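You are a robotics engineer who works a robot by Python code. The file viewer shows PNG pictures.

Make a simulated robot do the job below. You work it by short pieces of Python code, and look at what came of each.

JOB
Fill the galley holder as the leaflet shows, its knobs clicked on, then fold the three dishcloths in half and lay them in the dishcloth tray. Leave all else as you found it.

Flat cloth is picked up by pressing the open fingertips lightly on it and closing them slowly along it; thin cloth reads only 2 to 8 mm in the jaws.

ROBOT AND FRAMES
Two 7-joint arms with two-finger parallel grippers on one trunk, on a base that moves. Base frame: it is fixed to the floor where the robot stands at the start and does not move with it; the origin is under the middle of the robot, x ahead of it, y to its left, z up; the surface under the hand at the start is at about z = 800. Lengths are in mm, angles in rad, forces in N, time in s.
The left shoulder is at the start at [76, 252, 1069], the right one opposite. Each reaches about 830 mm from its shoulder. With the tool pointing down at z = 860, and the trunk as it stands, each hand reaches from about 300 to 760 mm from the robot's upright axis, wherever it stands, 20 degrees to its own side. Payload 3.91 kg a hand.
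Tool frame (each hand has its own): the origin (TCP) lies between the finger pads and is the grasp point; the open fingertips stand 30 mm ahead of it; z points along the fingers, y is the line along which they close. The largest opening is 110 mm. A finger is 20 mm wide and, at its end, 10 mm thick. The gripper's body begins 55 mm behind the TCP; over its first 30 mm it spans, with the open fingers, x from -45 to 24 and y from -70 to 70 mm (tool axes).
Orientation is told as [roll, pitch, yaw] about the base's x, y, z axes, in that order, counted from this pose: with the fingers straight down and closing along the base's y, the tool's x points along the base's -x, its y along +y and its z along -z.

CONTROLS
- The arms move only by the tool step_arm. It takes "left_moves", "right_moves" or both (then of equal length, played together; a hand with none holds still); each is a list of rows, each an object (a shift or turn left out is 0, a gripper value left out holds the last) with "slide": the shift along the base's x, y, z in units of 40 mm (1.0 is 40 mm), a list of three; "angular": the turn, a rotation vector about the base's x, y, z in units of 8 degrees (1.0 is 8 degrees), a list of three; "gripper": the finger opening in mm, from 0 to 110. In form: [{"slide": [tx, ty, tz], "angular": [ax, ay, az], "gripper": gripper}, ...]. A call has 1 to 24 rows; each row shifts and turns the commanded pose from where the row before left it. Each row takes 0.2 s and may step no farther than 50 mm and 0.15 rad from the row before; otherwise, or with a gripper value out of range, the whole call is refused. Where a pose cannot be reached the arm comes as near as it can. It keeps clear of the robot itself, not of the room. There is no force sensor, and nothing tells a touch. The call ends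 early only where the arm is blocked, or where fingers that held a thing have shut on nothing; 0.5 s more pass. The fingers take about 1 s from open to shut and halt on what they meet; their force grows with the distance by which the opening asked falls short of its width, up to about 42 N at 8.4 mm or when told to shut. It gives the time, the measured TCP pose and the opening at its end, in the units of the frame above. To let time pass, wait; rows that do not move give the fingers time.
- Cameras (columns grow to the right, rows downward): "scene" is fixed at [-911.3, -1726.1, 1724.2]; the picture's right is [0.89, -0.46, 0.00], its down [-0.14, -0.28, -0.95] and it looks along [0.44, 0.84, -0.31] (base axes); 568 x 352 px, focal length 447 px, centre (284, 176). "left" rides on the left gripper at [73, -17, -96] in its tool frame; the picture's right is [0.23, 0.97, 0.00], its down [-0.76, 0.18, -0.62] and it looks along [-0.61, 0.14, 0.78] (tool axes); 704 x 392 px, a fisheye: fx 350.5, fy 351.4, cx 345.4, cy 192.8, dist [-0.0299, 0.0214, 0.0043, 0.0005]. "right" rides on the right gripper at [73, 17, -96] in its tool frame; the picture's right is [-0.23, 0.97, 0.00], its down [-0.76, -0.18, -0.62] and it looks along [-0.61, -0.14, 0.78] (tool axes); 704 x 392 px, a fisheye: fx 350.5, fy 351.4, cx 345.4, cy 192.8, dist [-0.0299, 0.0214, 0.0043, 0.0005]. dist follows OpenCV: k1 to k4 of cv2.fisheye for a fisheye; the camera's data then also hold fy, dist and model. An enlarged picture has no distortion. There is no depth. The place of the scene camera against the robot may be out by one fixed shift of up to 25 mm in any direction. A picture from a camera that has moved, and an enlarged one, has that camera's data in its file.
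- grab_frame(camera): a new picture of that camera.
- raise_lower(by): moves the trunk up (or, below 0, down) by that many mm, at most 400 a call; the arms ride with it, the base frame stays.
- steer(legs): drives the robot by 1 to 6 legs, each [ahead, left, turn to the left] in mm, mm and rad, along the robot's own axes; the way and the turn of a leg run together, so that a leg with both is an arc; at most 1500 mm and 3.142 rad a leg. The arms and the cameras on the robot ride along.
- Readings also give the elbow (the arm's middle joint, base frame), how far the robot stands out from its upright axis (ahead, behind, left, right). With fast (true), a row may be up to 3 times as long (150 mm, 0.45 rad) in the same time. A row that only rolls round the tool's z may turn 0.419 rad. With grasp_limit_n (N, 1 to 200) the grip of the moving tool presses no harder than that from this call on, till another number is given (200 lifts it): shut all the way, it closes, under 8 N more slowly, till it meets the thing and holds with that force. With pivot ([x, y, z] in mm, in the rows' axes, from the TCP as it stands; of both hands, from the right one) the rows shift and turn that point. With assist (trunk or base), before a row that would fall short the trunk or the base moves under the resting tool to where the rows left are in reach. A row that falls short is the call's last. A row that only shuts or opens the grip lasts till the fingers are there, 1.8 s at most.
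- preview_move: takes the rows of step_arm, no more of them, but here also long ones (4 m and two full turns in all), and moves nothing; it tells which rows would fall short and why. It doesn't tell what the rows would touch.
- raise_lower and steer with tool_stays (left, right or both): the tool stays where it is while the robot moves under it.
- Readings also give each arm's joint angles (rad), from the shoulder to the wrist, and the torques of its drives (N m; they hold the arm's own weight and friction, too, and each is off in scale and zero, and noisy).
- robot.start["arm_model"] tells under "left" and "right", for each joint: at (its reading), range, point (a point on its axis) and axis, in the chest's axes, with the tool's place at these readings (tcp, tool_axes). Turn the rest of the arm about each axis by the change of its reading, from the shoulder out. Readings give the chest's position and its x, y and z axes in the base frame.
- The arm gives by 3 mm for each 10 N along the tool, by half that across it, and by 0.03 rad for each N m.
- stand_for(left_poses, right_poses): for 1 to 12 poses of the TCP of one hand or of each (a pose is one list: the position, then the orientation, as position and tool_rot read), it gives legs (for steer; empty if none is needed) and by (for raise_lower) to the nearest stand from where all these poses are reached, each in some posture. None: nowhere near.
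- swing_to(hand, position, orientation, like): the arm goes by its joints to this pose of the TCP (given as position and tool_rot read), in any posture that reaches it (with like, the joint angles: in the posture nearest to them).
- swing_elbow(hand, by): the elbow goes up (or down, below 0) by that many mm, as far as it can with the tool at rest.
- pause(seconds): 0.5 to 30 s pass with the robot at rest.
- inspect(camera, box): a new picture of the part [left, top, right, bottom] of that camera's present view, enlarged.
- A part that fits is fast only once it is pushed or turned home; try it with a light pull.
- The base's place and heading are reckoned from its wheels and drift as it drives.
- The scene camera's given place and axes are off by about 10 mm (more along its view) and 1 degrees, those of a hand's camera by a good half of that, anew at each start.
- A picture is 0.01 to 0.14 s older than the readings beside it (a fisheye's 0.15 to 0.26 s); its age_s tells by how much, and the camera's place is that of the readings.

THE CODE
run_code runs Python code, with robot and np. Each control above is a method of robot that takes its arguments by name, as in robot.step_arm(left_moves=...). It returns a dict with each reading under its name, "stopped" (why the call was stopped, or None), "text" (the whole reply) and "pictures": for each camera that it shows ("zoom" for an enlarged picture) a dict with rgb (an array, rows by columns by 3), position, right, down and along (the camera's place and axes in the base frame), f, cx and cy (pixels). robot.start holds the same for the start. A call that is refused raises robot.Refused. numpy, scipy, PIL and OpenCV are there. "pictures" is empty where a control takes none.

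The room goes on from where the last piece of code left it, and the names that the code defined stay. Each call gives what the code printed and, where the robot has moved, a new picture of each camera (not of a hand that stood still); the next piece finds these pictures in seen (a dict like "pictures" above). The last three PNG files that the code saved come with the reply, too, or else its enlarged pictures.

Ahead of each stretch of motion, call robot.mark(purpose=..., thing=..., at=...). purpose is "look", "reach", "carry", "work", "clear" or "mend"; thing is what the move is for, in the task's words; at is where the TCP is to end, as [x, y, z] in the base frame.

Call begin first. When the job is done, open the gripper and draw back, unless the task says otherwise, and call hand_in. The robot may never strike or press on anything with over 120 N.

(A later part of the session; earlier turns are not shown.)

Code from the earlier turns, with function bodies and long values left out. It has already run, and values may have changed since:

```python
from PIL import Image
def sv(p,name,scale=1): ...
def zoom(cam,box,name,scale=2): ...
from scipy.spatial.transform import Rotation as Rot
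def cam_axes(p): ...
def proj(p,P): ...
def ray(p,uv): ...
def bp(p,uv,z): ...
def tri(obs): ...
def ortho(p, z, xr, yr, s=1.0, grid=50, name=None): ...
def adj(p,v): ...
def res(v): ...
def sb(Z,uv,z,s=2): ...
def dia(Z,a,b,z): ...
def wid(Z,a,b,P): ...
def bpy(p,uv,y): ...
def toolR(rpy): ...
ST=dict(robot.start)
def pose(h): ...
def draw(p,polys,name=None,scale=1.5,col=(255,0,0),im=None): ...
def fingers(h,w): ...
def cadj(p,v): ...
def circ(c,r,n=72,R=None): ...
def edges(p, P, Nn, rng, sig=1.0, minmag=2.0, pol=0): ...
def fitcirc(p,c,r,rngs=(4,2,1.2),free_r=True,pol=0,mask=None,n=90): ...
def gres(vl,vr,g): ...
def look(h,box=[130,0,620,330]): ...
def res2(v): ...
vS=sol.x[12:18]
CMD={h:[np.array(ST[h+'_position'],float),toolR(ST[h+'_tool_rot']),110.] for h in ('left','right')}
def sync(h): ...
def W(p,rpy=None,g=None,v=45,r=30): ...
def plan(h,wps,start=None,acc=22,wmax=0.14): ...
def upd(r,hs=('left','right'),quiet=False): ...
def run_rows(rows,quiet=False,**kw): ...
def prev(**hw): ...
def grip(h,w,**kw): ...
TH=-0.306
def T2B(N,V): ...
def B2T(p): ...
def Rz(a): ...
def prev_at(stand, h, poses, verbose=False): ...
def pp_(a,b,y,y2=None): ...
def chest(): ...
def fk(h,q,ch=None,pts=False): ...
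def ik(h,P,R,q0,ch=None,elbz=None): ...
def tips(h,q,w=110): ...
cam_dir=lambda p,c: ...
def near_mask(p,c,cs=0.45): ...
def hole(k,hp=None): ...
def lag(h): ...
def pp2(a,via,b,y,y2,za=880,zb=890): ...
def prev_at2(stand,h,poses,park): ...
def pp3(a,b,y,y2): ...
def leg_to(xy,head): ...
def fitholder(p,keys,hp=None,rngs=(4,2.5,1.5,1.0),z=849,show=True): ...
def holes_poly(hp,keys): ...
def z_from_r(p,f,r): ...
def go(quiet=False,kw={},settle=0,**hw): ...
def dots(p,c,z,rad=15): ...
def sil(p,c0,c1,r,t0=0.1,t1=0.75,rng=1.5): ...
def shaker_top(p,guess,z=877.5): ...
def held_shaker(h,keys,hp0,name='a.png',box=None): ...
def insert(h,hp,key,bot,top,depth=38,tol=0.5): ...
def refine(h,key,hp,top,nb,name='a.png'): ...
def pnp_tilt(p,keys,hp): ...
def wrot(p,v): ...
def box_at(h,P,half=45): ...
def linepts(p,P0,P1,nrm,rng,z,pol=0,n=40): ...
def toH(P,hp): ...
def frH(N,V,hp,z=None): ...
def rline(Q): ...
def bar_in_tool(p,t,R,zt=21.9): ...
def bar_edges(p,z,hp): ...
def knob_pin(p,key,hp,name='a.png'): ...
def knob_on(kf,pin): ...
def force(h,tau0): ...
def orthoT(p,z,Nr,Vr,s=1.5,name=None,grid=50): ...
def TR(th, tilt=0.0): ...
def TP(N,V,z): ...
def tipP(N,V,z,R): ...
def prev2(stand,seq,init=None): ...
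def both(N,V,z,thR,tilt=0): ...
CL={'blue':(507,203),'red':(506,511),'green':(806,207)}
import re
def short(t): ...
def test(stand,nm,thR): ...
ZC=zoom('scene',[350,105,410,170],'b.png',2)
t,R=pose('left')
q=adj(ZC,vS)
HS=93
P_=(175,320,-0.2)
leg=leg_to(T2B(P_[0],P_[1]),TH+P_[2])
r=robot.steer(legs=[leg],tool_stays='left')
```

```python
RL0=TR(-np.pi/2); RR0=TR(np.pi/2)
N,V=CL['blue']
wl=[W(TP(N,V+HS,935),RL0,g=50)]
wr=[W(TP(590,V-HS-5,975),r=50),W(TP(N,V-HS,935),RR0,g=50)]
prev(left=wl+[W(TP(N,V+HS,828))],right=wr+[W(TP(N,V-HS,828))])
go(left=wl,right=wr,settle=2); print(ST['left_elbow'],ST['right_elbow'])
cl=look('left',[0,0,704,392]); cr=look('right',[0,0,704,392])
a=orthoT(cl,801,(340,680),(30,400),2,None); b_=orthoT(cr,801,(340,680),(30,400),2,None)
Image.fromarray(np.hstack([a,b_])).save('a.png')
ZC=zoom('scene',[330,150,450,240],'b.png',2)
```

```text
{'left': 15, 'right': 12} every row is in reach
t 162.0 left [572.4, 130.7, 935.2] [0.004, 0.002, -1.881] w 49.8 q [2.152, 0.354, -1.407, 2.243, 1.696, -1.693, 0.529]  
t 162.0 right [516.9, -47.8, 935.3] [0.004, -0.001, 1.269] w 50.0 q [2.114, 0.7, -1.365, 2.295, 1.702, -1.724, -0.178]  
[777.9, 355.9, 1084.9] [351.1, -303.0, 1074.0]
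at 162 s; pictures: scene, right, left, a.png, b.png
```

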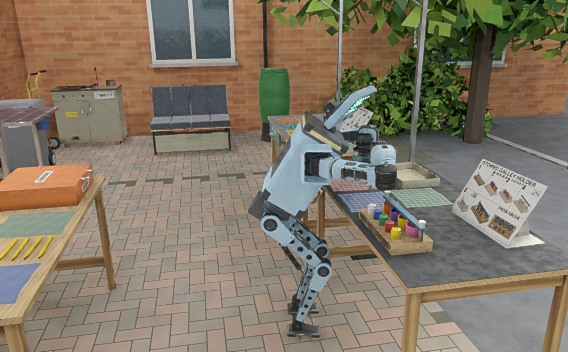

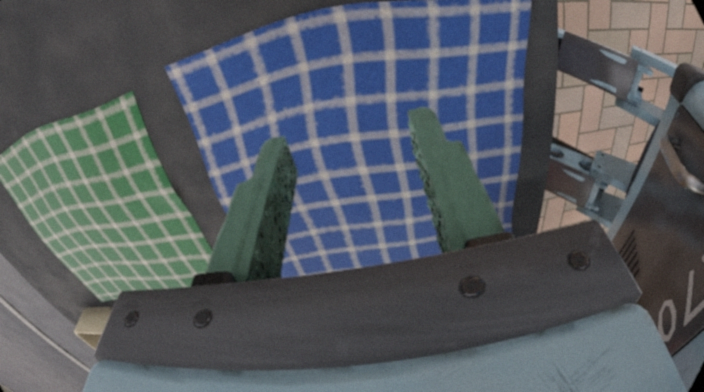

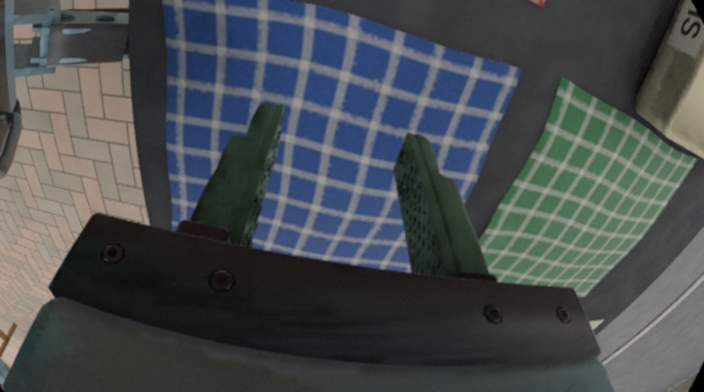

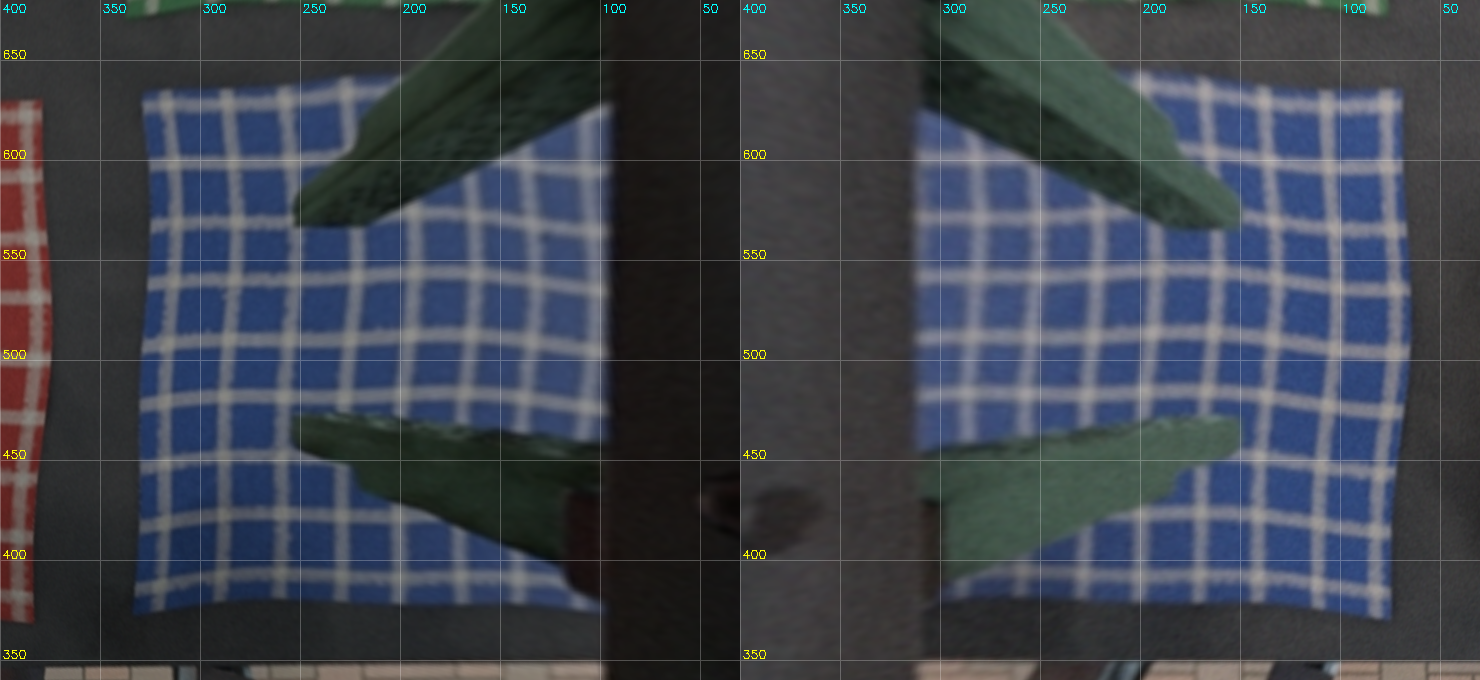

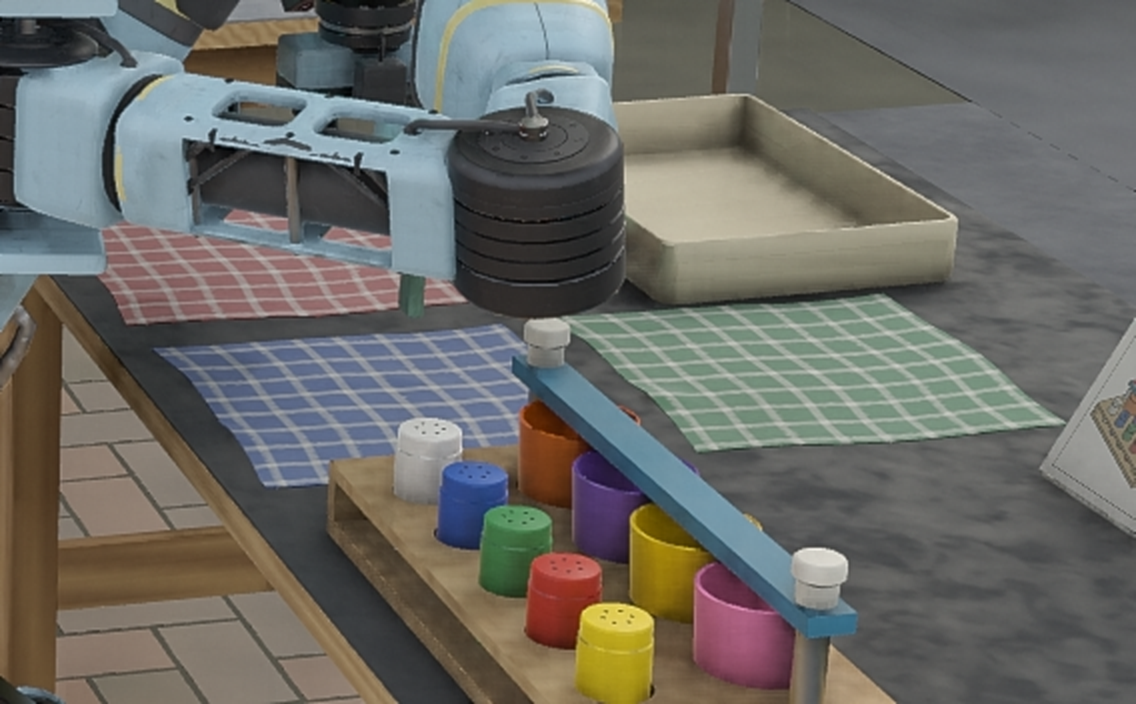

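```python
PL=(506.5,291); PR=(505,109)
go(left=[W(TP(*PL,860),v=30,r=0),W(TP(*PL,838),v=12)],right=[W(TP(*PR,860),v=30,r=0),W(TP(*PR,838),v=12)],quiet=True)
tau={h:np.array(ST[h+'_joint torques']) for h in('left','right')}
print(pose('left')[0],pose('right')[0])
go(left=[W(TP(*PL,831),v=3)],right=[W(TP(*PR,832),v=3)],settle=1)
for h in('left','right'): print(h,'z short',round(pose(h)[0][2]-CMD[h][0][2],1),force(h,tau[h]),ST[h+'_elbow'])
sv(look('left',[230,40,470,240]),'a.png'); sv(look('right',[230,40,470,240]),'c.png')
ZC=zoom('scene',[335,170,425,235],'b.png',2)
```

```text
[571.2 125.7 837.3] [514.5 -47.6 838. ]
t 164.4 left [570.4, 126.0, 832.1] [0.003, 0.004, -1.878] w 49.8 q [1.97, 0.353, -1.602, 2.229, 1.403, -1.597, 0.513]  
t 164.4 right [514.3, -47.2, 833.7] [-0.004, 0.0, 1.267] w 49.8 q [1.908, 0.719, -1.513, 2.313, 1.389, -1.616, -0.195]  
left z short 1.1 [1.3 1.5 2.7] [775.1, 356.9, 1020.9]
right z short 1.7 [ 1.  -0.   5.2] [340.9, -303.0, 1015.1]
at 164 s; pictures: scene, right, left, a.png, c.png, b.png
```

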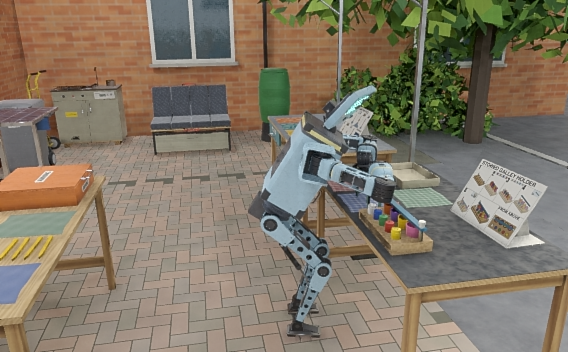

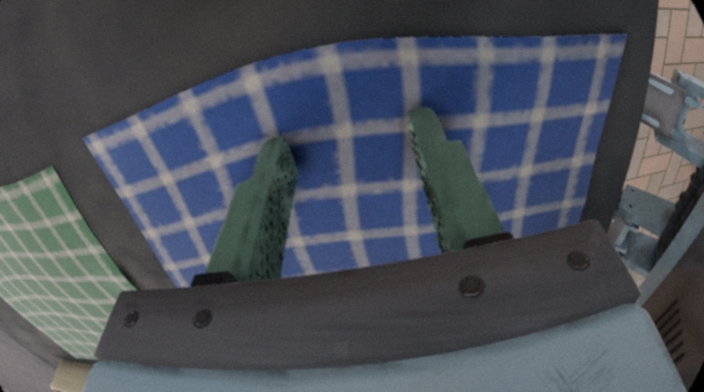

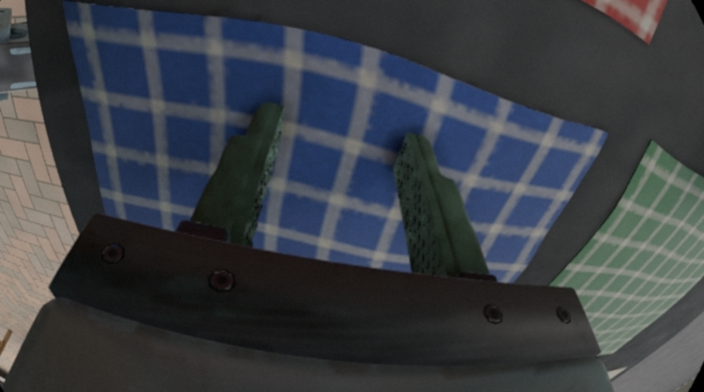

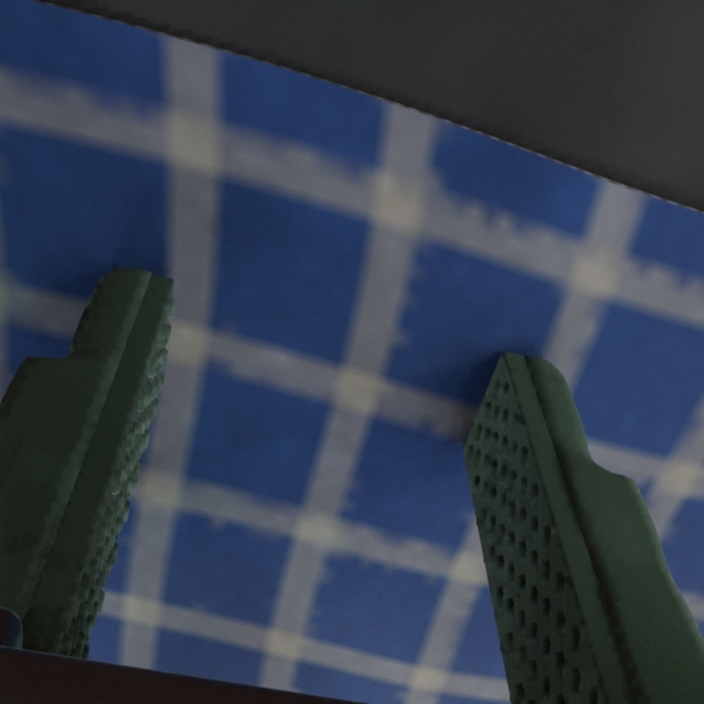

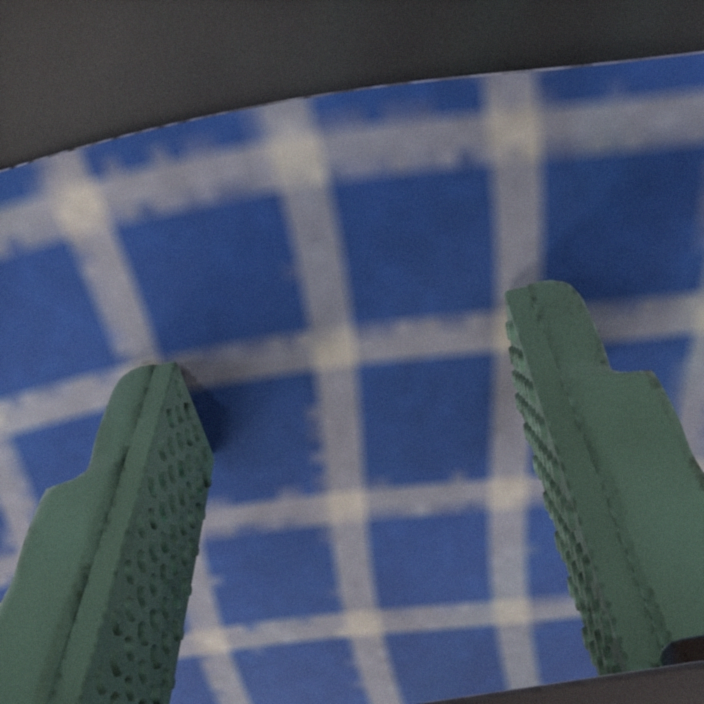

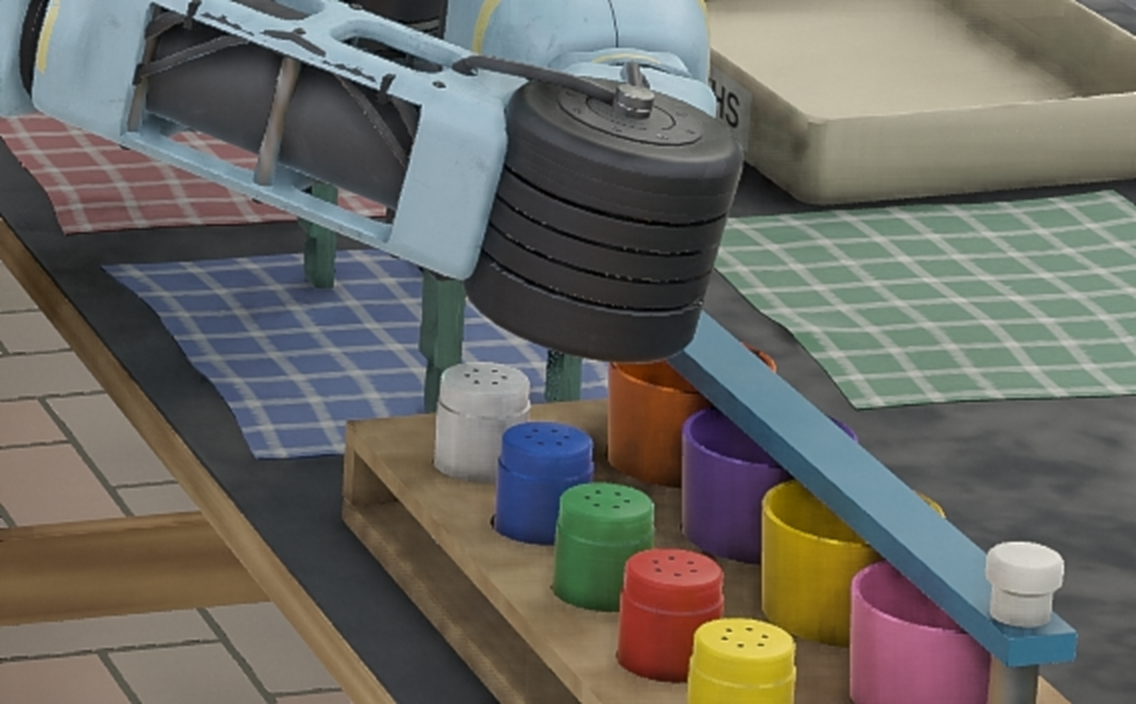

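```python
def pinch(w0=50,step=4):
    ws=list(np.arange(w0-step,9,-step))+[4,0]
    rows=[{'gripper':float(w)} for w in ws]+[{'slide':[0,0,0]}]*2
    r=run_rows({'left':rows,'right':rows},grasp_limit_n=200); CMD['left'][2]=0; CMD['right'][2]=0
    return r
robot.mark(purpose='work',thing='blue dishcloth',at=[*map(float,CMD['left'][0])])
pinch()
sv(look('left',[230,40,470,240]),'a.png'); sv(look('right',[230,40,470,240]),'c.png')
ZC=zoom('scene',[335,170,425,235],'b.png',2)
```

```text
t 174.4 left [570.4, 125.8, 832.1] [0.003, -0.002, -1.876] w 2.2 q [1.97, 0.353, -1.6, 2.232, 1.403, -1.595, 0.517]  
t 174.4 right [514.3, -47.1, 833.7] [-0.001, -0.004, 1.269] w 2.2 q [1.925, 0.721, -1.527, 2.313, 1.4, -1.602, -0.197]
at 174 s; pictures: scene, right, left, a.png, c.png, b.png
```

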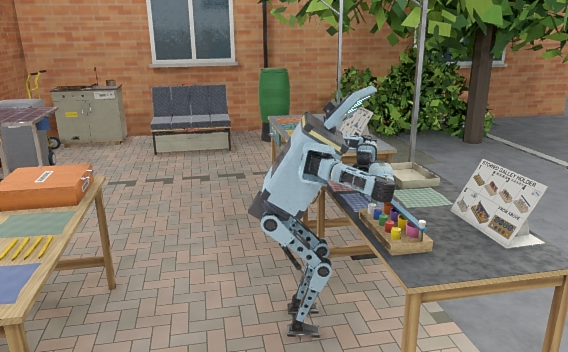

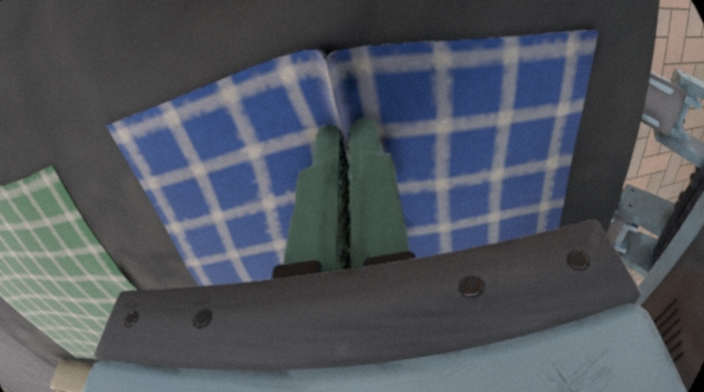

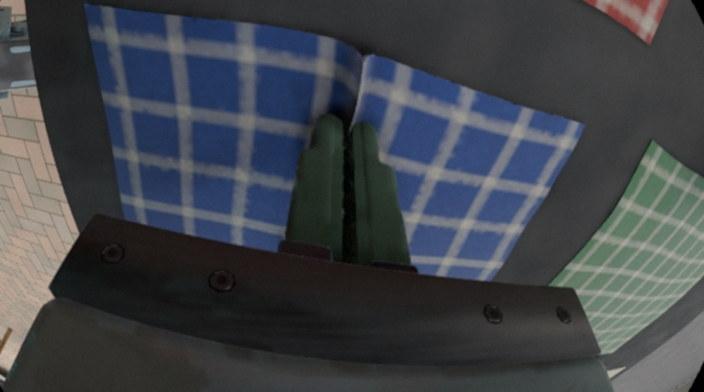

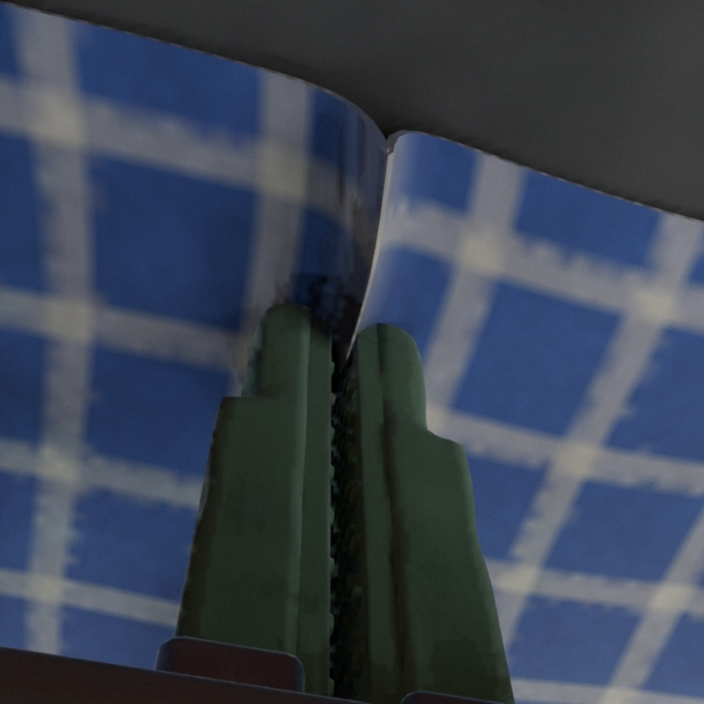

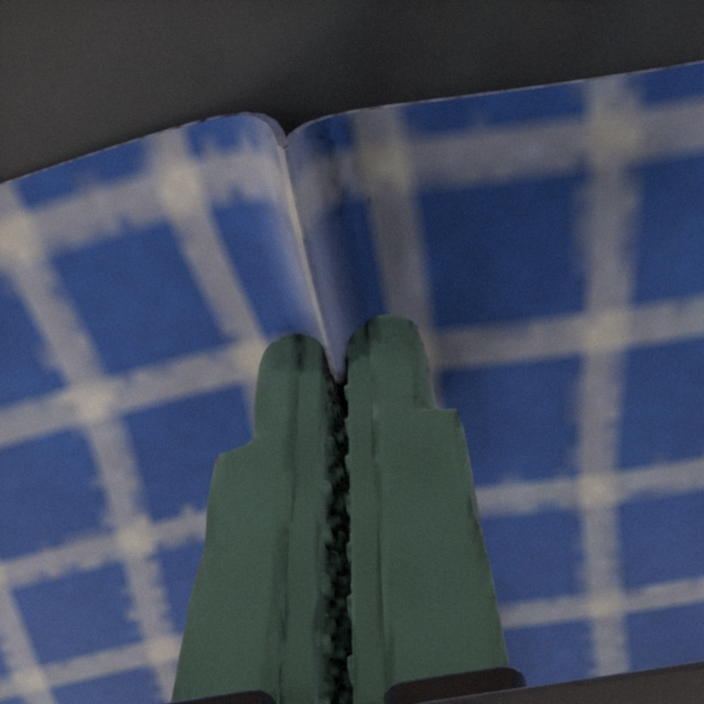

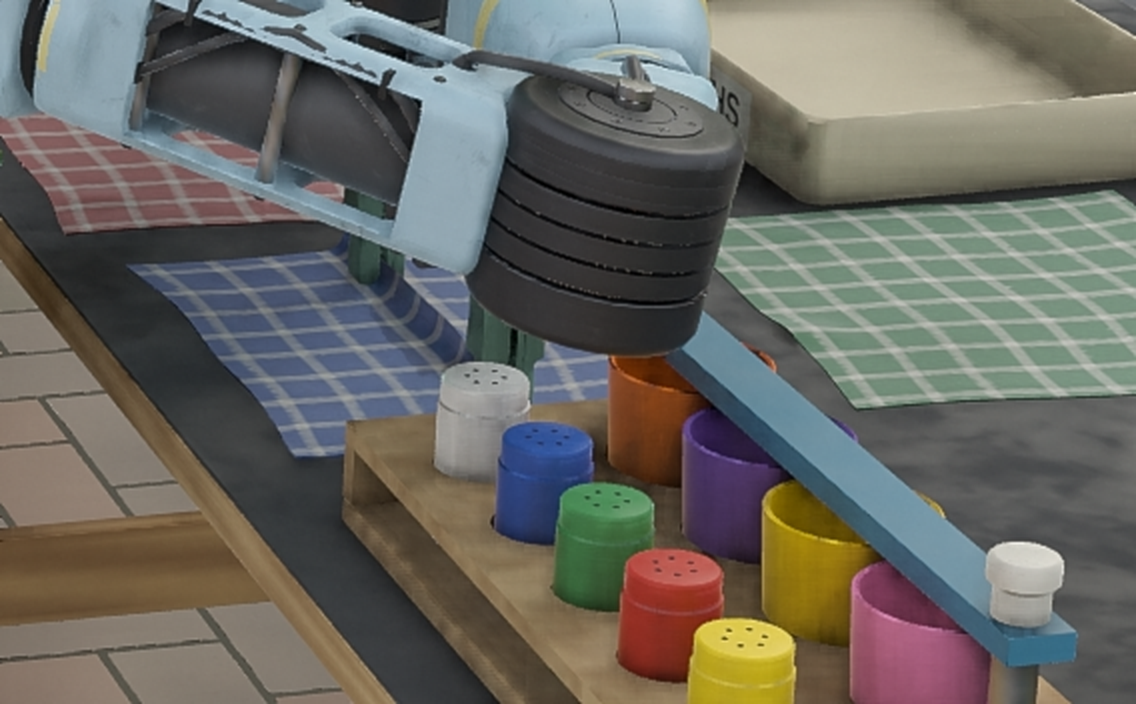

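```python
def two(pts,VL,VR,settle=0,quiet=False,dry=False,dN=(0,0)):
    # pts: (N, dV, tip z, tilt, v, r)
    wl=[];wr=[]
    for N,dV,z,tilt,v,r in pts:
        RL=TR(-np.pi/2,tilt); RR=TR(np.pi/2,tilt)
        wl.append(W(tipP(N+dN[0],VL+dV,z,RL),RL,v=v,r=r)); wr.append(W(tipP(N+dN[1],VR+dV,z,RR),RR,v=v,r=r))
    if dry: return prev(left=wl,right=wr)
    rl,el=plan('left',wl); rr,er=plan('right',wr)
    if len(rl)!=len(rr): print('row counts differ',len(rl),len(rr))
    return go(left=wl,right=wr,settle=settle,quiet=quiet)
robot.mark(purpose='work',thing='blue dishcloth',at=[*map(float,TP(525,291,985))])
pts=[(506,0,830,0,12,0),(506,0,900,0,22,30),(525,0,955,0.15,22,0)]
two(pts,291,109,dry=True)
two(pts,291,109,settle=2)
sv(look('left',[130,0,570,300]),'a.png'); sv(look('right',[130,0,570,300]),'c.png')
ZC=zoom('scene',[335,150,425,215],'b.png',2)
```

```text
{'left': 9, 'right': 9} every row is in reach
t 176.8 left [584.4, 121.5, 984.5] [0.147, 0.003, -1.878] w 2.2 q [2.34, 0.332, -1.407, 2.213, 1.751, -1.71, 0.531]  
t 176.8 right [530.0, -52.1, 985.1] [-0.147, -0.002, 1.27] w 2.2 q [2.215, 0.7, -1.29, 2.304, 1.705, -1.749, -0.169]
at 178 s; pictures: scene, right, left, a.png, c.png, b.png
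```

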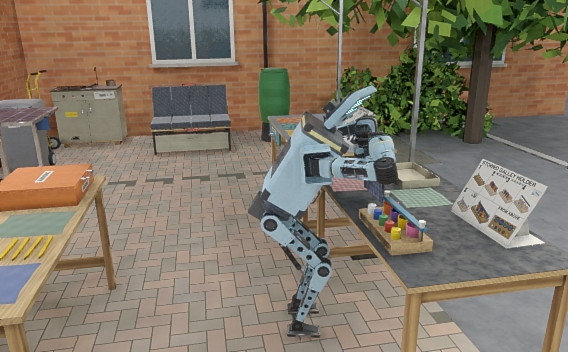

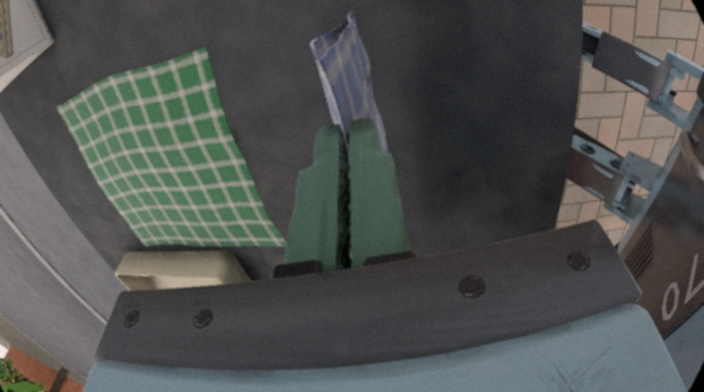

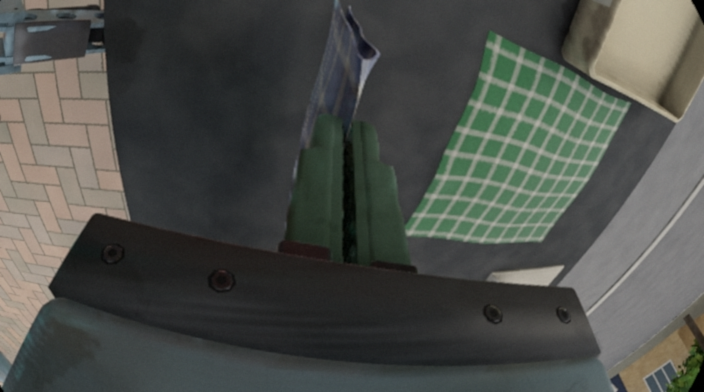

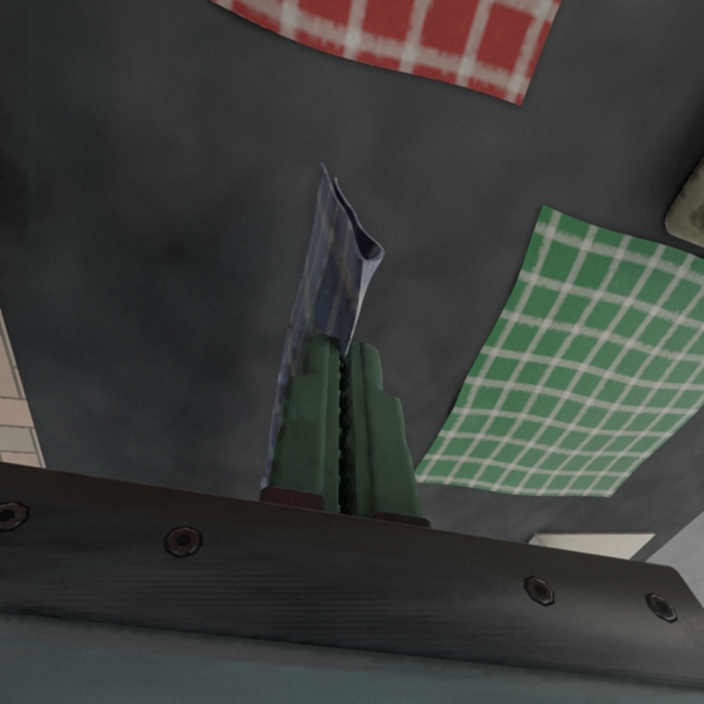

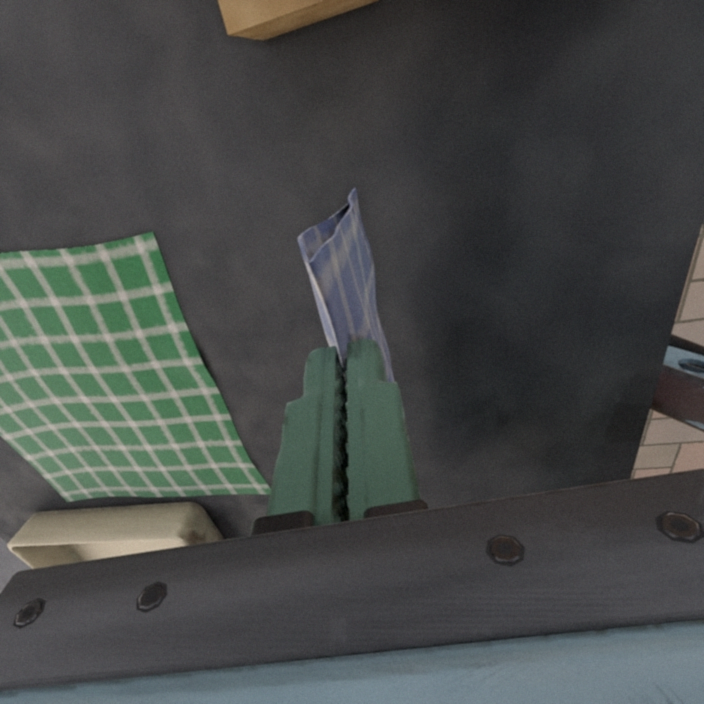

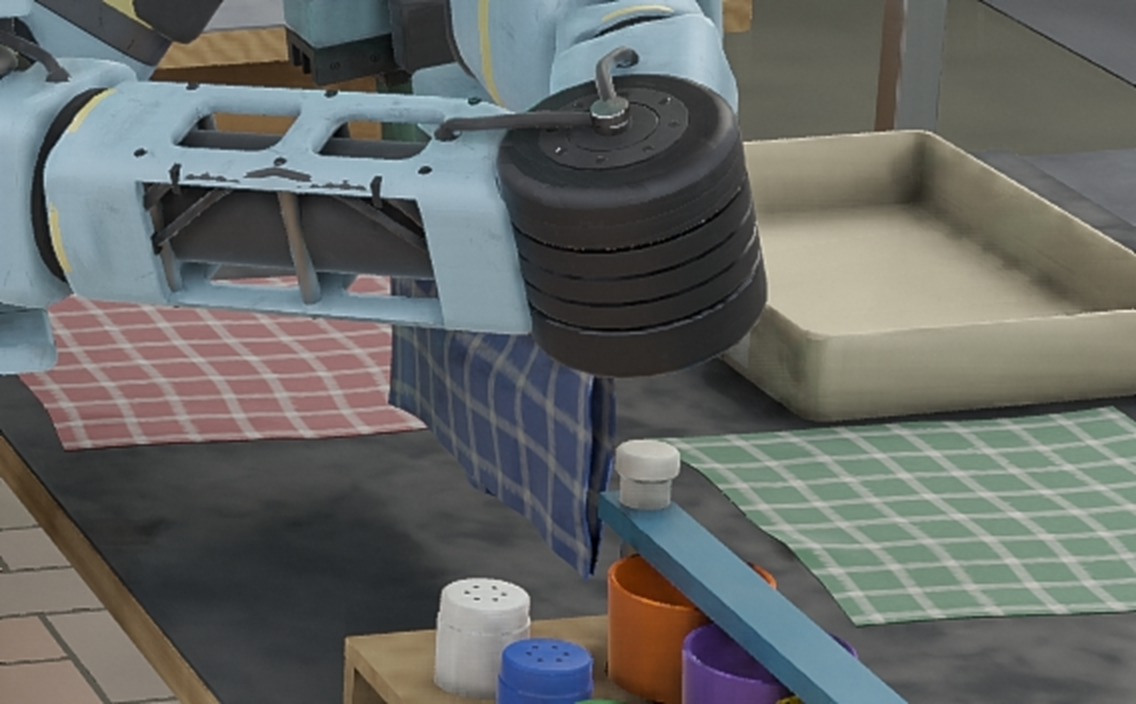

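```python
cr=look('right',[130,0,570,300]); cl=look('left',[130,0,570,300]); q=adj(ZC,vS)
X,e=tri([(cr,(353,188)),(q,np.array([590,573])/2)]); print(B2T(X),X[2],e)
X,e=tri([(cl,(323,163)),(q,np.array([390,403])/2)]); print(B2T(X),X[2],e)
def test2(stand,VT=505):
    a=short(prev2(stand,[both(stand[0]+420,stand[1]+20,975,np.pi/2,.3),both(800,VT,990,np.pi/2,.43),both(945,VT,960,np.pi/2,.43),both(945,VT,915,np.pi/2,.43),both(840,VT,812,np.pi/2,.43),both(800,VT,900,np.pi/2,.43)]))
    N,V=806,203
    b=short(prev2(stand,[both(stand[0]+450,stand[1],960,np.pi/2),both(N,V,900,np.pi/2),both(N,V,800,np.pi/2),both(N,V,900,np.pi/2),both(N-10,V,985,np.pi/2,0.25),both(N,stand[1],990,np.pi/2,0.43)]))
    return a[:90],b[:90]
for stand in [(225,360,0),(240,360,0),(240,375,0),(255,360,0),(240,345,0.05),(240,385,-0.05)]:
    print(stand,test2(stand))
```

```text
[528.82226524  72.02188189] 842.7312723463922 [np.float64(0.06345680466334339), np.float64(0.0634568046636277)]
[524.60984366 331.77443206] 836.1617073081707 [np.float64(0.5422484830673207), np.float64(0.5422484830675597)]
(225, 360, 0) ("right : row 3 (row 3: the arm would meet the robot's body; short by 8.0 mm and 0.0 rad", 'every row is in reach')
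(240, 360, 0) ('every row is in reach', 'every row is in reach')
(240, 375, 0) ('every row is in reach', 'every row is in reach')
(255, 360, 0) ('every row is in reach', 'every row is in reach')
(240, 345, 0.05) ('every row is in reach', 'every row is in reach')
(240, 385, -0.05) ('every row is in reach', 'every row is in reach')
at 178 s; pictures: scene, 490_zoom.png, 491_zoom.png
```

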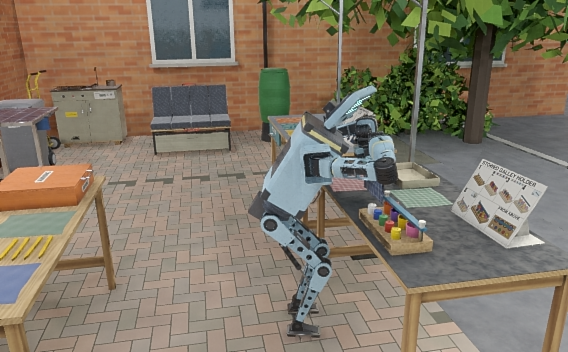

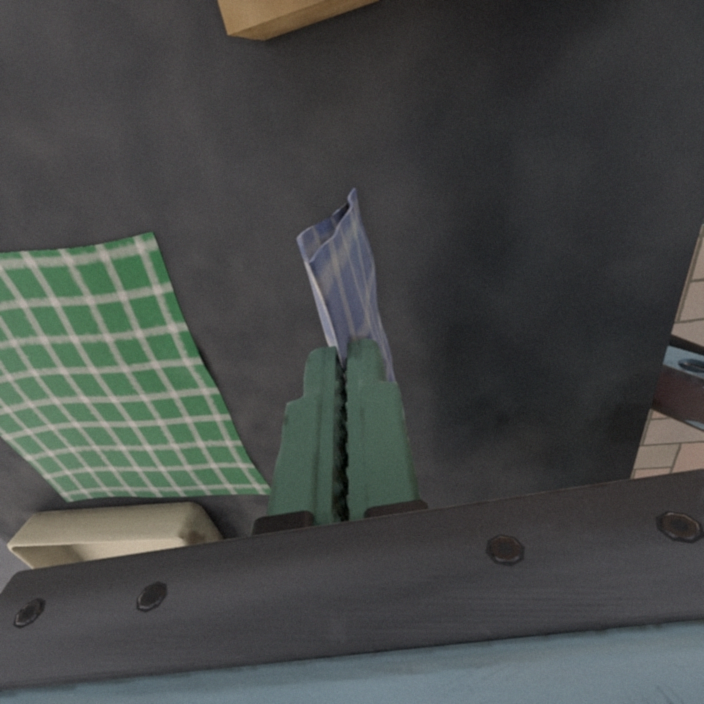

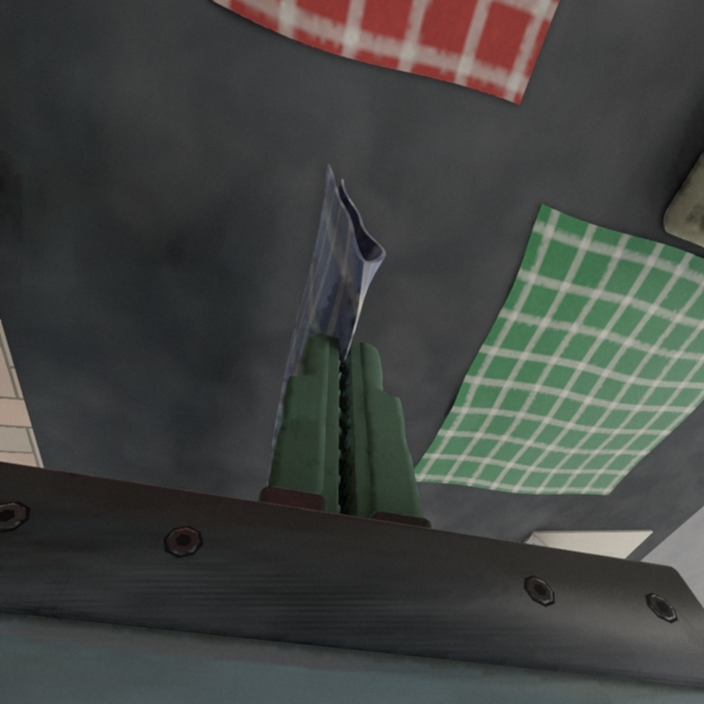

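```python
G_=(240,372,0)
leg=leg_to(T2B(G_[0],G_[1]),TH+G_[2]); print(leg)
robot.mark(purpose='carry',thing='blue dishcloth',at=[*map(float,TP(835,600,840))])
r=robot.steer(legs=[leg]); upd(r); print(B2T(r['robot x, y, heading'][:2]),r['robot x, y, heading'][2]-TH,r['chest position'])
sync('left'); sync('right'); print(B2T(CMD['left'][0]),B2T(CMD['right'][0]),np.linalg.norm(CMD['left'][0]-CMD['right'][0]))
cl=look('left',[0,0,704,392]); cr=look('right',[0,0,704,392])
a=orthoT(cl,850,(700,1040),(300,720),1.6,None); b_=orthoT(cr,850,(700,1040),(300,720),1.6,None)
Image.fromarray(np.hstack([a,b_])).save('a.png')
ZC=zoom('scene',[345,130,465,205],'b.png',2)
```

```text
[58.35925386247495, 57.08927412807881, 0.20600000000000002]
t 180.0 left [680.2, 219.6, 984.0] [0.154, 0.002, -1.67] w 2.2 q [2.342, 0.33, -1.407, 2.218, 1.745, -1.71, 0.536]  
t 180.0 right [662.7, 38.6, 984.6] [-0.152, 0.0, 1.476] w 2.2 q [2.215, 0.702, -1.29, 2.309, 1.7, -1.749, -0.164]  
[239.27922832 370.91241674] 0.0020000000000000018 [396.3, 266.8, 1080.9]
[582.44830029 414.30686392] [620.2869259  236.44318462] 181.845016428826
at 181 s; pictures: scene, right, left, a.png, b.png
```

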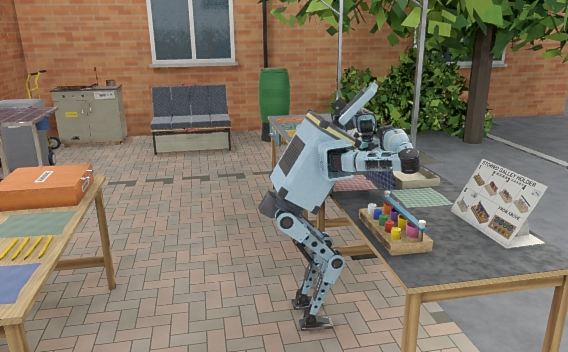

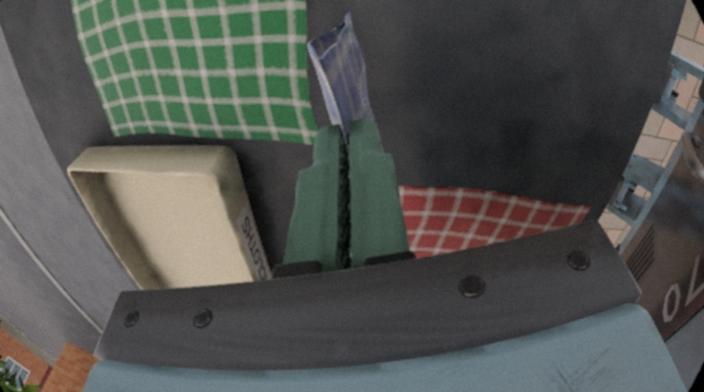

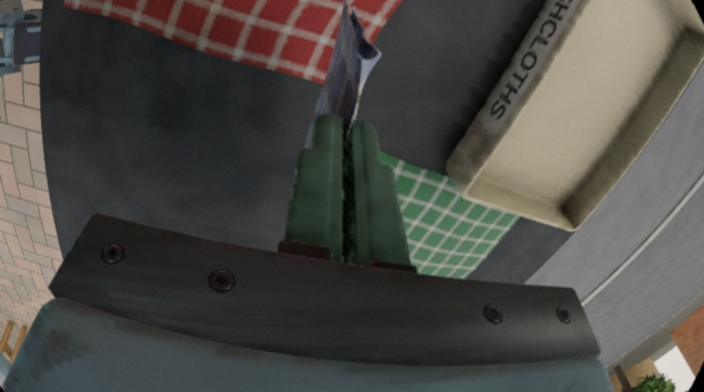

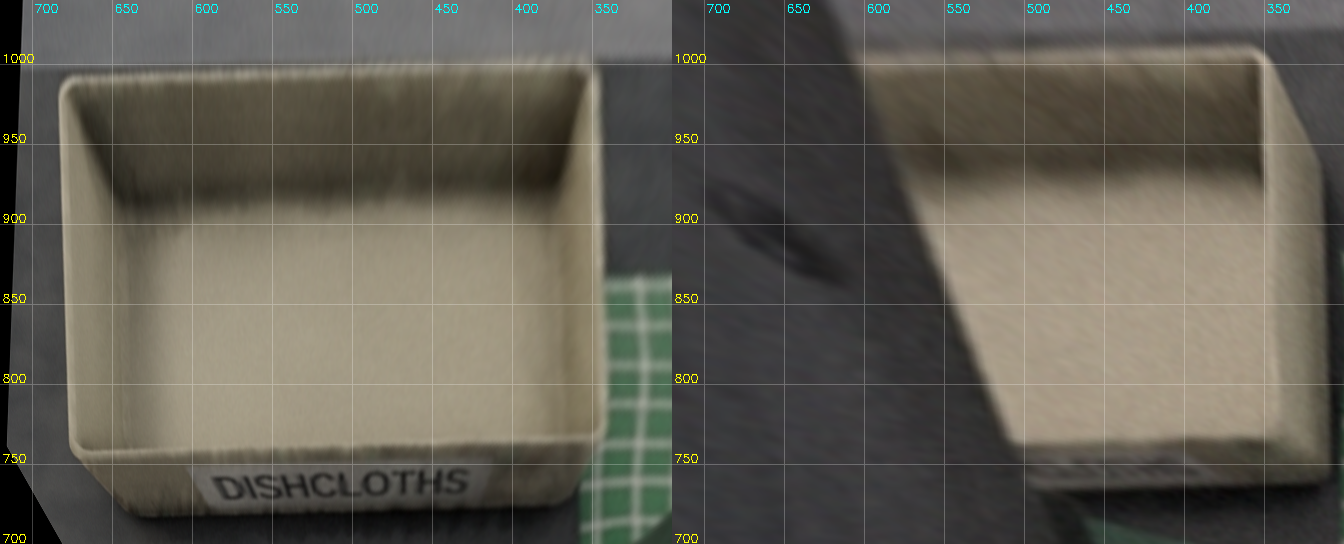

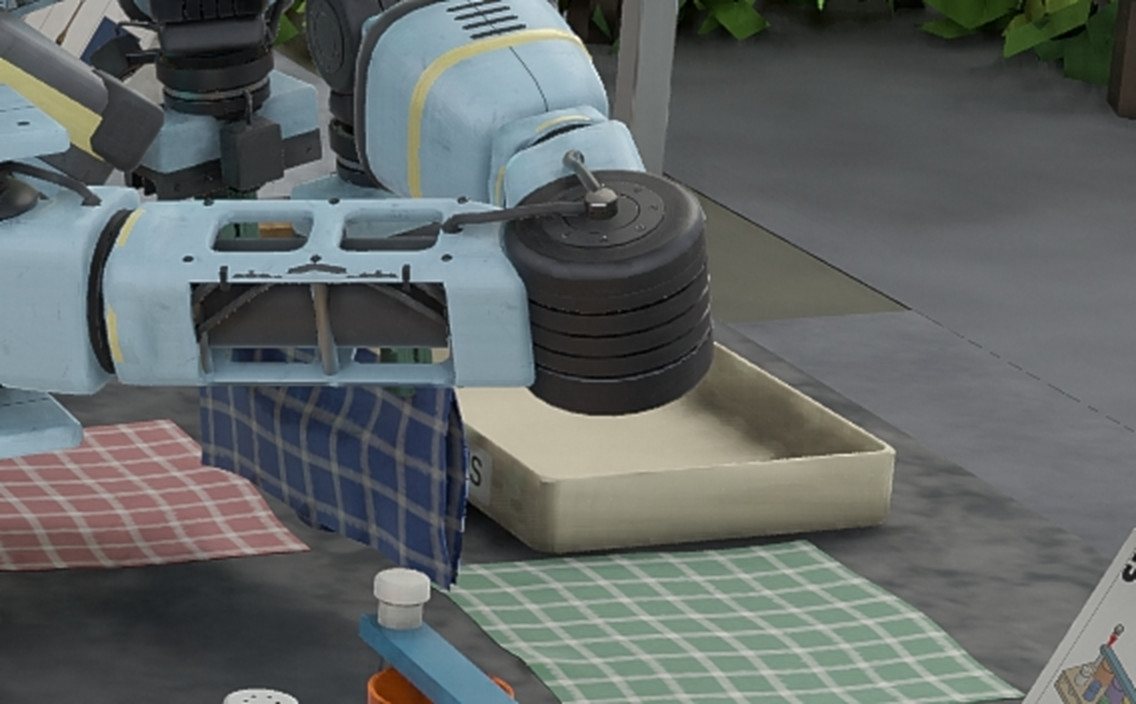

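```python
OFFR={'left':toolR([0,0,-np.pi/2]),'right':toolR([0,0,np.pi/2])}
def PM(psi,tilt): return Rz(TH+psi)@Rot.from_euler('y',-tilt).as_matrix()
def pair(pts,settle=0,dry=False,quiet=False,grip_at=None):
    # pts: (N,V,tip z,psi,tilt,v,r) of the point midway between the fingertips
    tipc={h:CMD[h][0]+CMD[h][1][:,2]*30 for h in OFFR}; mid=(tipc['left']+tipc['right'])/2
    M0=Rot.from_matrix([CMD[h][1]@OFFR[h].T for h in OFFR]).mean().as_matrix()
    rel={h:(M0.T@(CMD[h][0]-mid),M0.T@CMD[h][1]) for h in OFFR}
    rows,_=plan('left',[W(TP(N,V,z),PM(psi,tilt),v=v,r=r) for N,V,z,psi,tilt,v,r in pts],start=[mid,M0,0],acc=12,wmax=0.08)
    out={h:[] for h in OFFR}; last={h:(CMD[h][0],CMD[h][1]) for h in OFFR}; M=M0
    for row in rows:
        mid=mid+np.array(row['slide'])*40; M=Rot.from_rotvec(np.array(row['angular'])*np.radians(8)).as_matrix()@M
        for h in OFFR:
            p=mid+M@rel[h][0]; R=M@rel[h][1]
            out[h].append({'slide':[float(a) for a in (p-last[h][0])/40],'angular':[float(a) for a in Rot.from_matrix(R@last[h][1].T).as_rotvec()/np.radians(8)]}); last[h]=(p,R)
    if dry:
        k=int(np.ceil(len(rows)/24)); o={}
        for h,v in out.items():
            o[h+'_moves']=[]
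            for i in range(0,len(v),k):
                Rr=Rot.identity()
                for x in v[i:i+k]: Rr=Rot.from_rotvec(np.array(x['angular'])*np.radians(8))*Rr
                o[h+'_moves'].append({'slide':list(np.sum([x['slide'] for x in v[i:i+k]],0)),'angular':list(Rr.as_rotvec()/np.radians(8))})
        t_=robot.preview_move(**o)['text']; print(len(rows),t_); return t_.startswith('every')
    for h in out: out[h]+=[{'slide':[0,0,0]}]*settle
    r=run_rows(out,quiet)
    for h in OFFR: CMD[h][0],CMD[h][1]=last[h]
    return r
PS=0.028; TL=0.43; VT=510
over=[(700,420,990,0.1,0.35,36,60),(810,VT,990,PS,TL,36,50),(960,VT,938,PS,TL,30,0)]
lay=[(948,VT,918,PS,TL,16,10),(843,VT,814,PS,TL,16,8),(830,VT,812,PS,TL,8,0)]
assert pair(over+lay,dry=True)
pair(over,settle=2)
sv(look('left',[130,0,570,300]),'a.png'); sv(look('right',[130,0,570,300]),'c.png')
ZC=zoom('scene',[375,140,455,200],'b.png',2)
```

```text
27 every row is in reach
t 185.8 left [1082.2, 288.4, 965.0] [0.429, 0.002, -1.848] w 2.2 q [2.183, 0.539, -1.475, 1.237, 1.293, -1.389, -0.838]  
t 185.8 right [1031.9, 112.6, 966.0] [-0.428, 0.002, 1.297] w 2.2 q [2.208, -0.23, -1.463, 0.527, 1.248, -1.37, -0.829]
at 187 s; pictures: scene, right, left, a.png, c.png, b.png
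```

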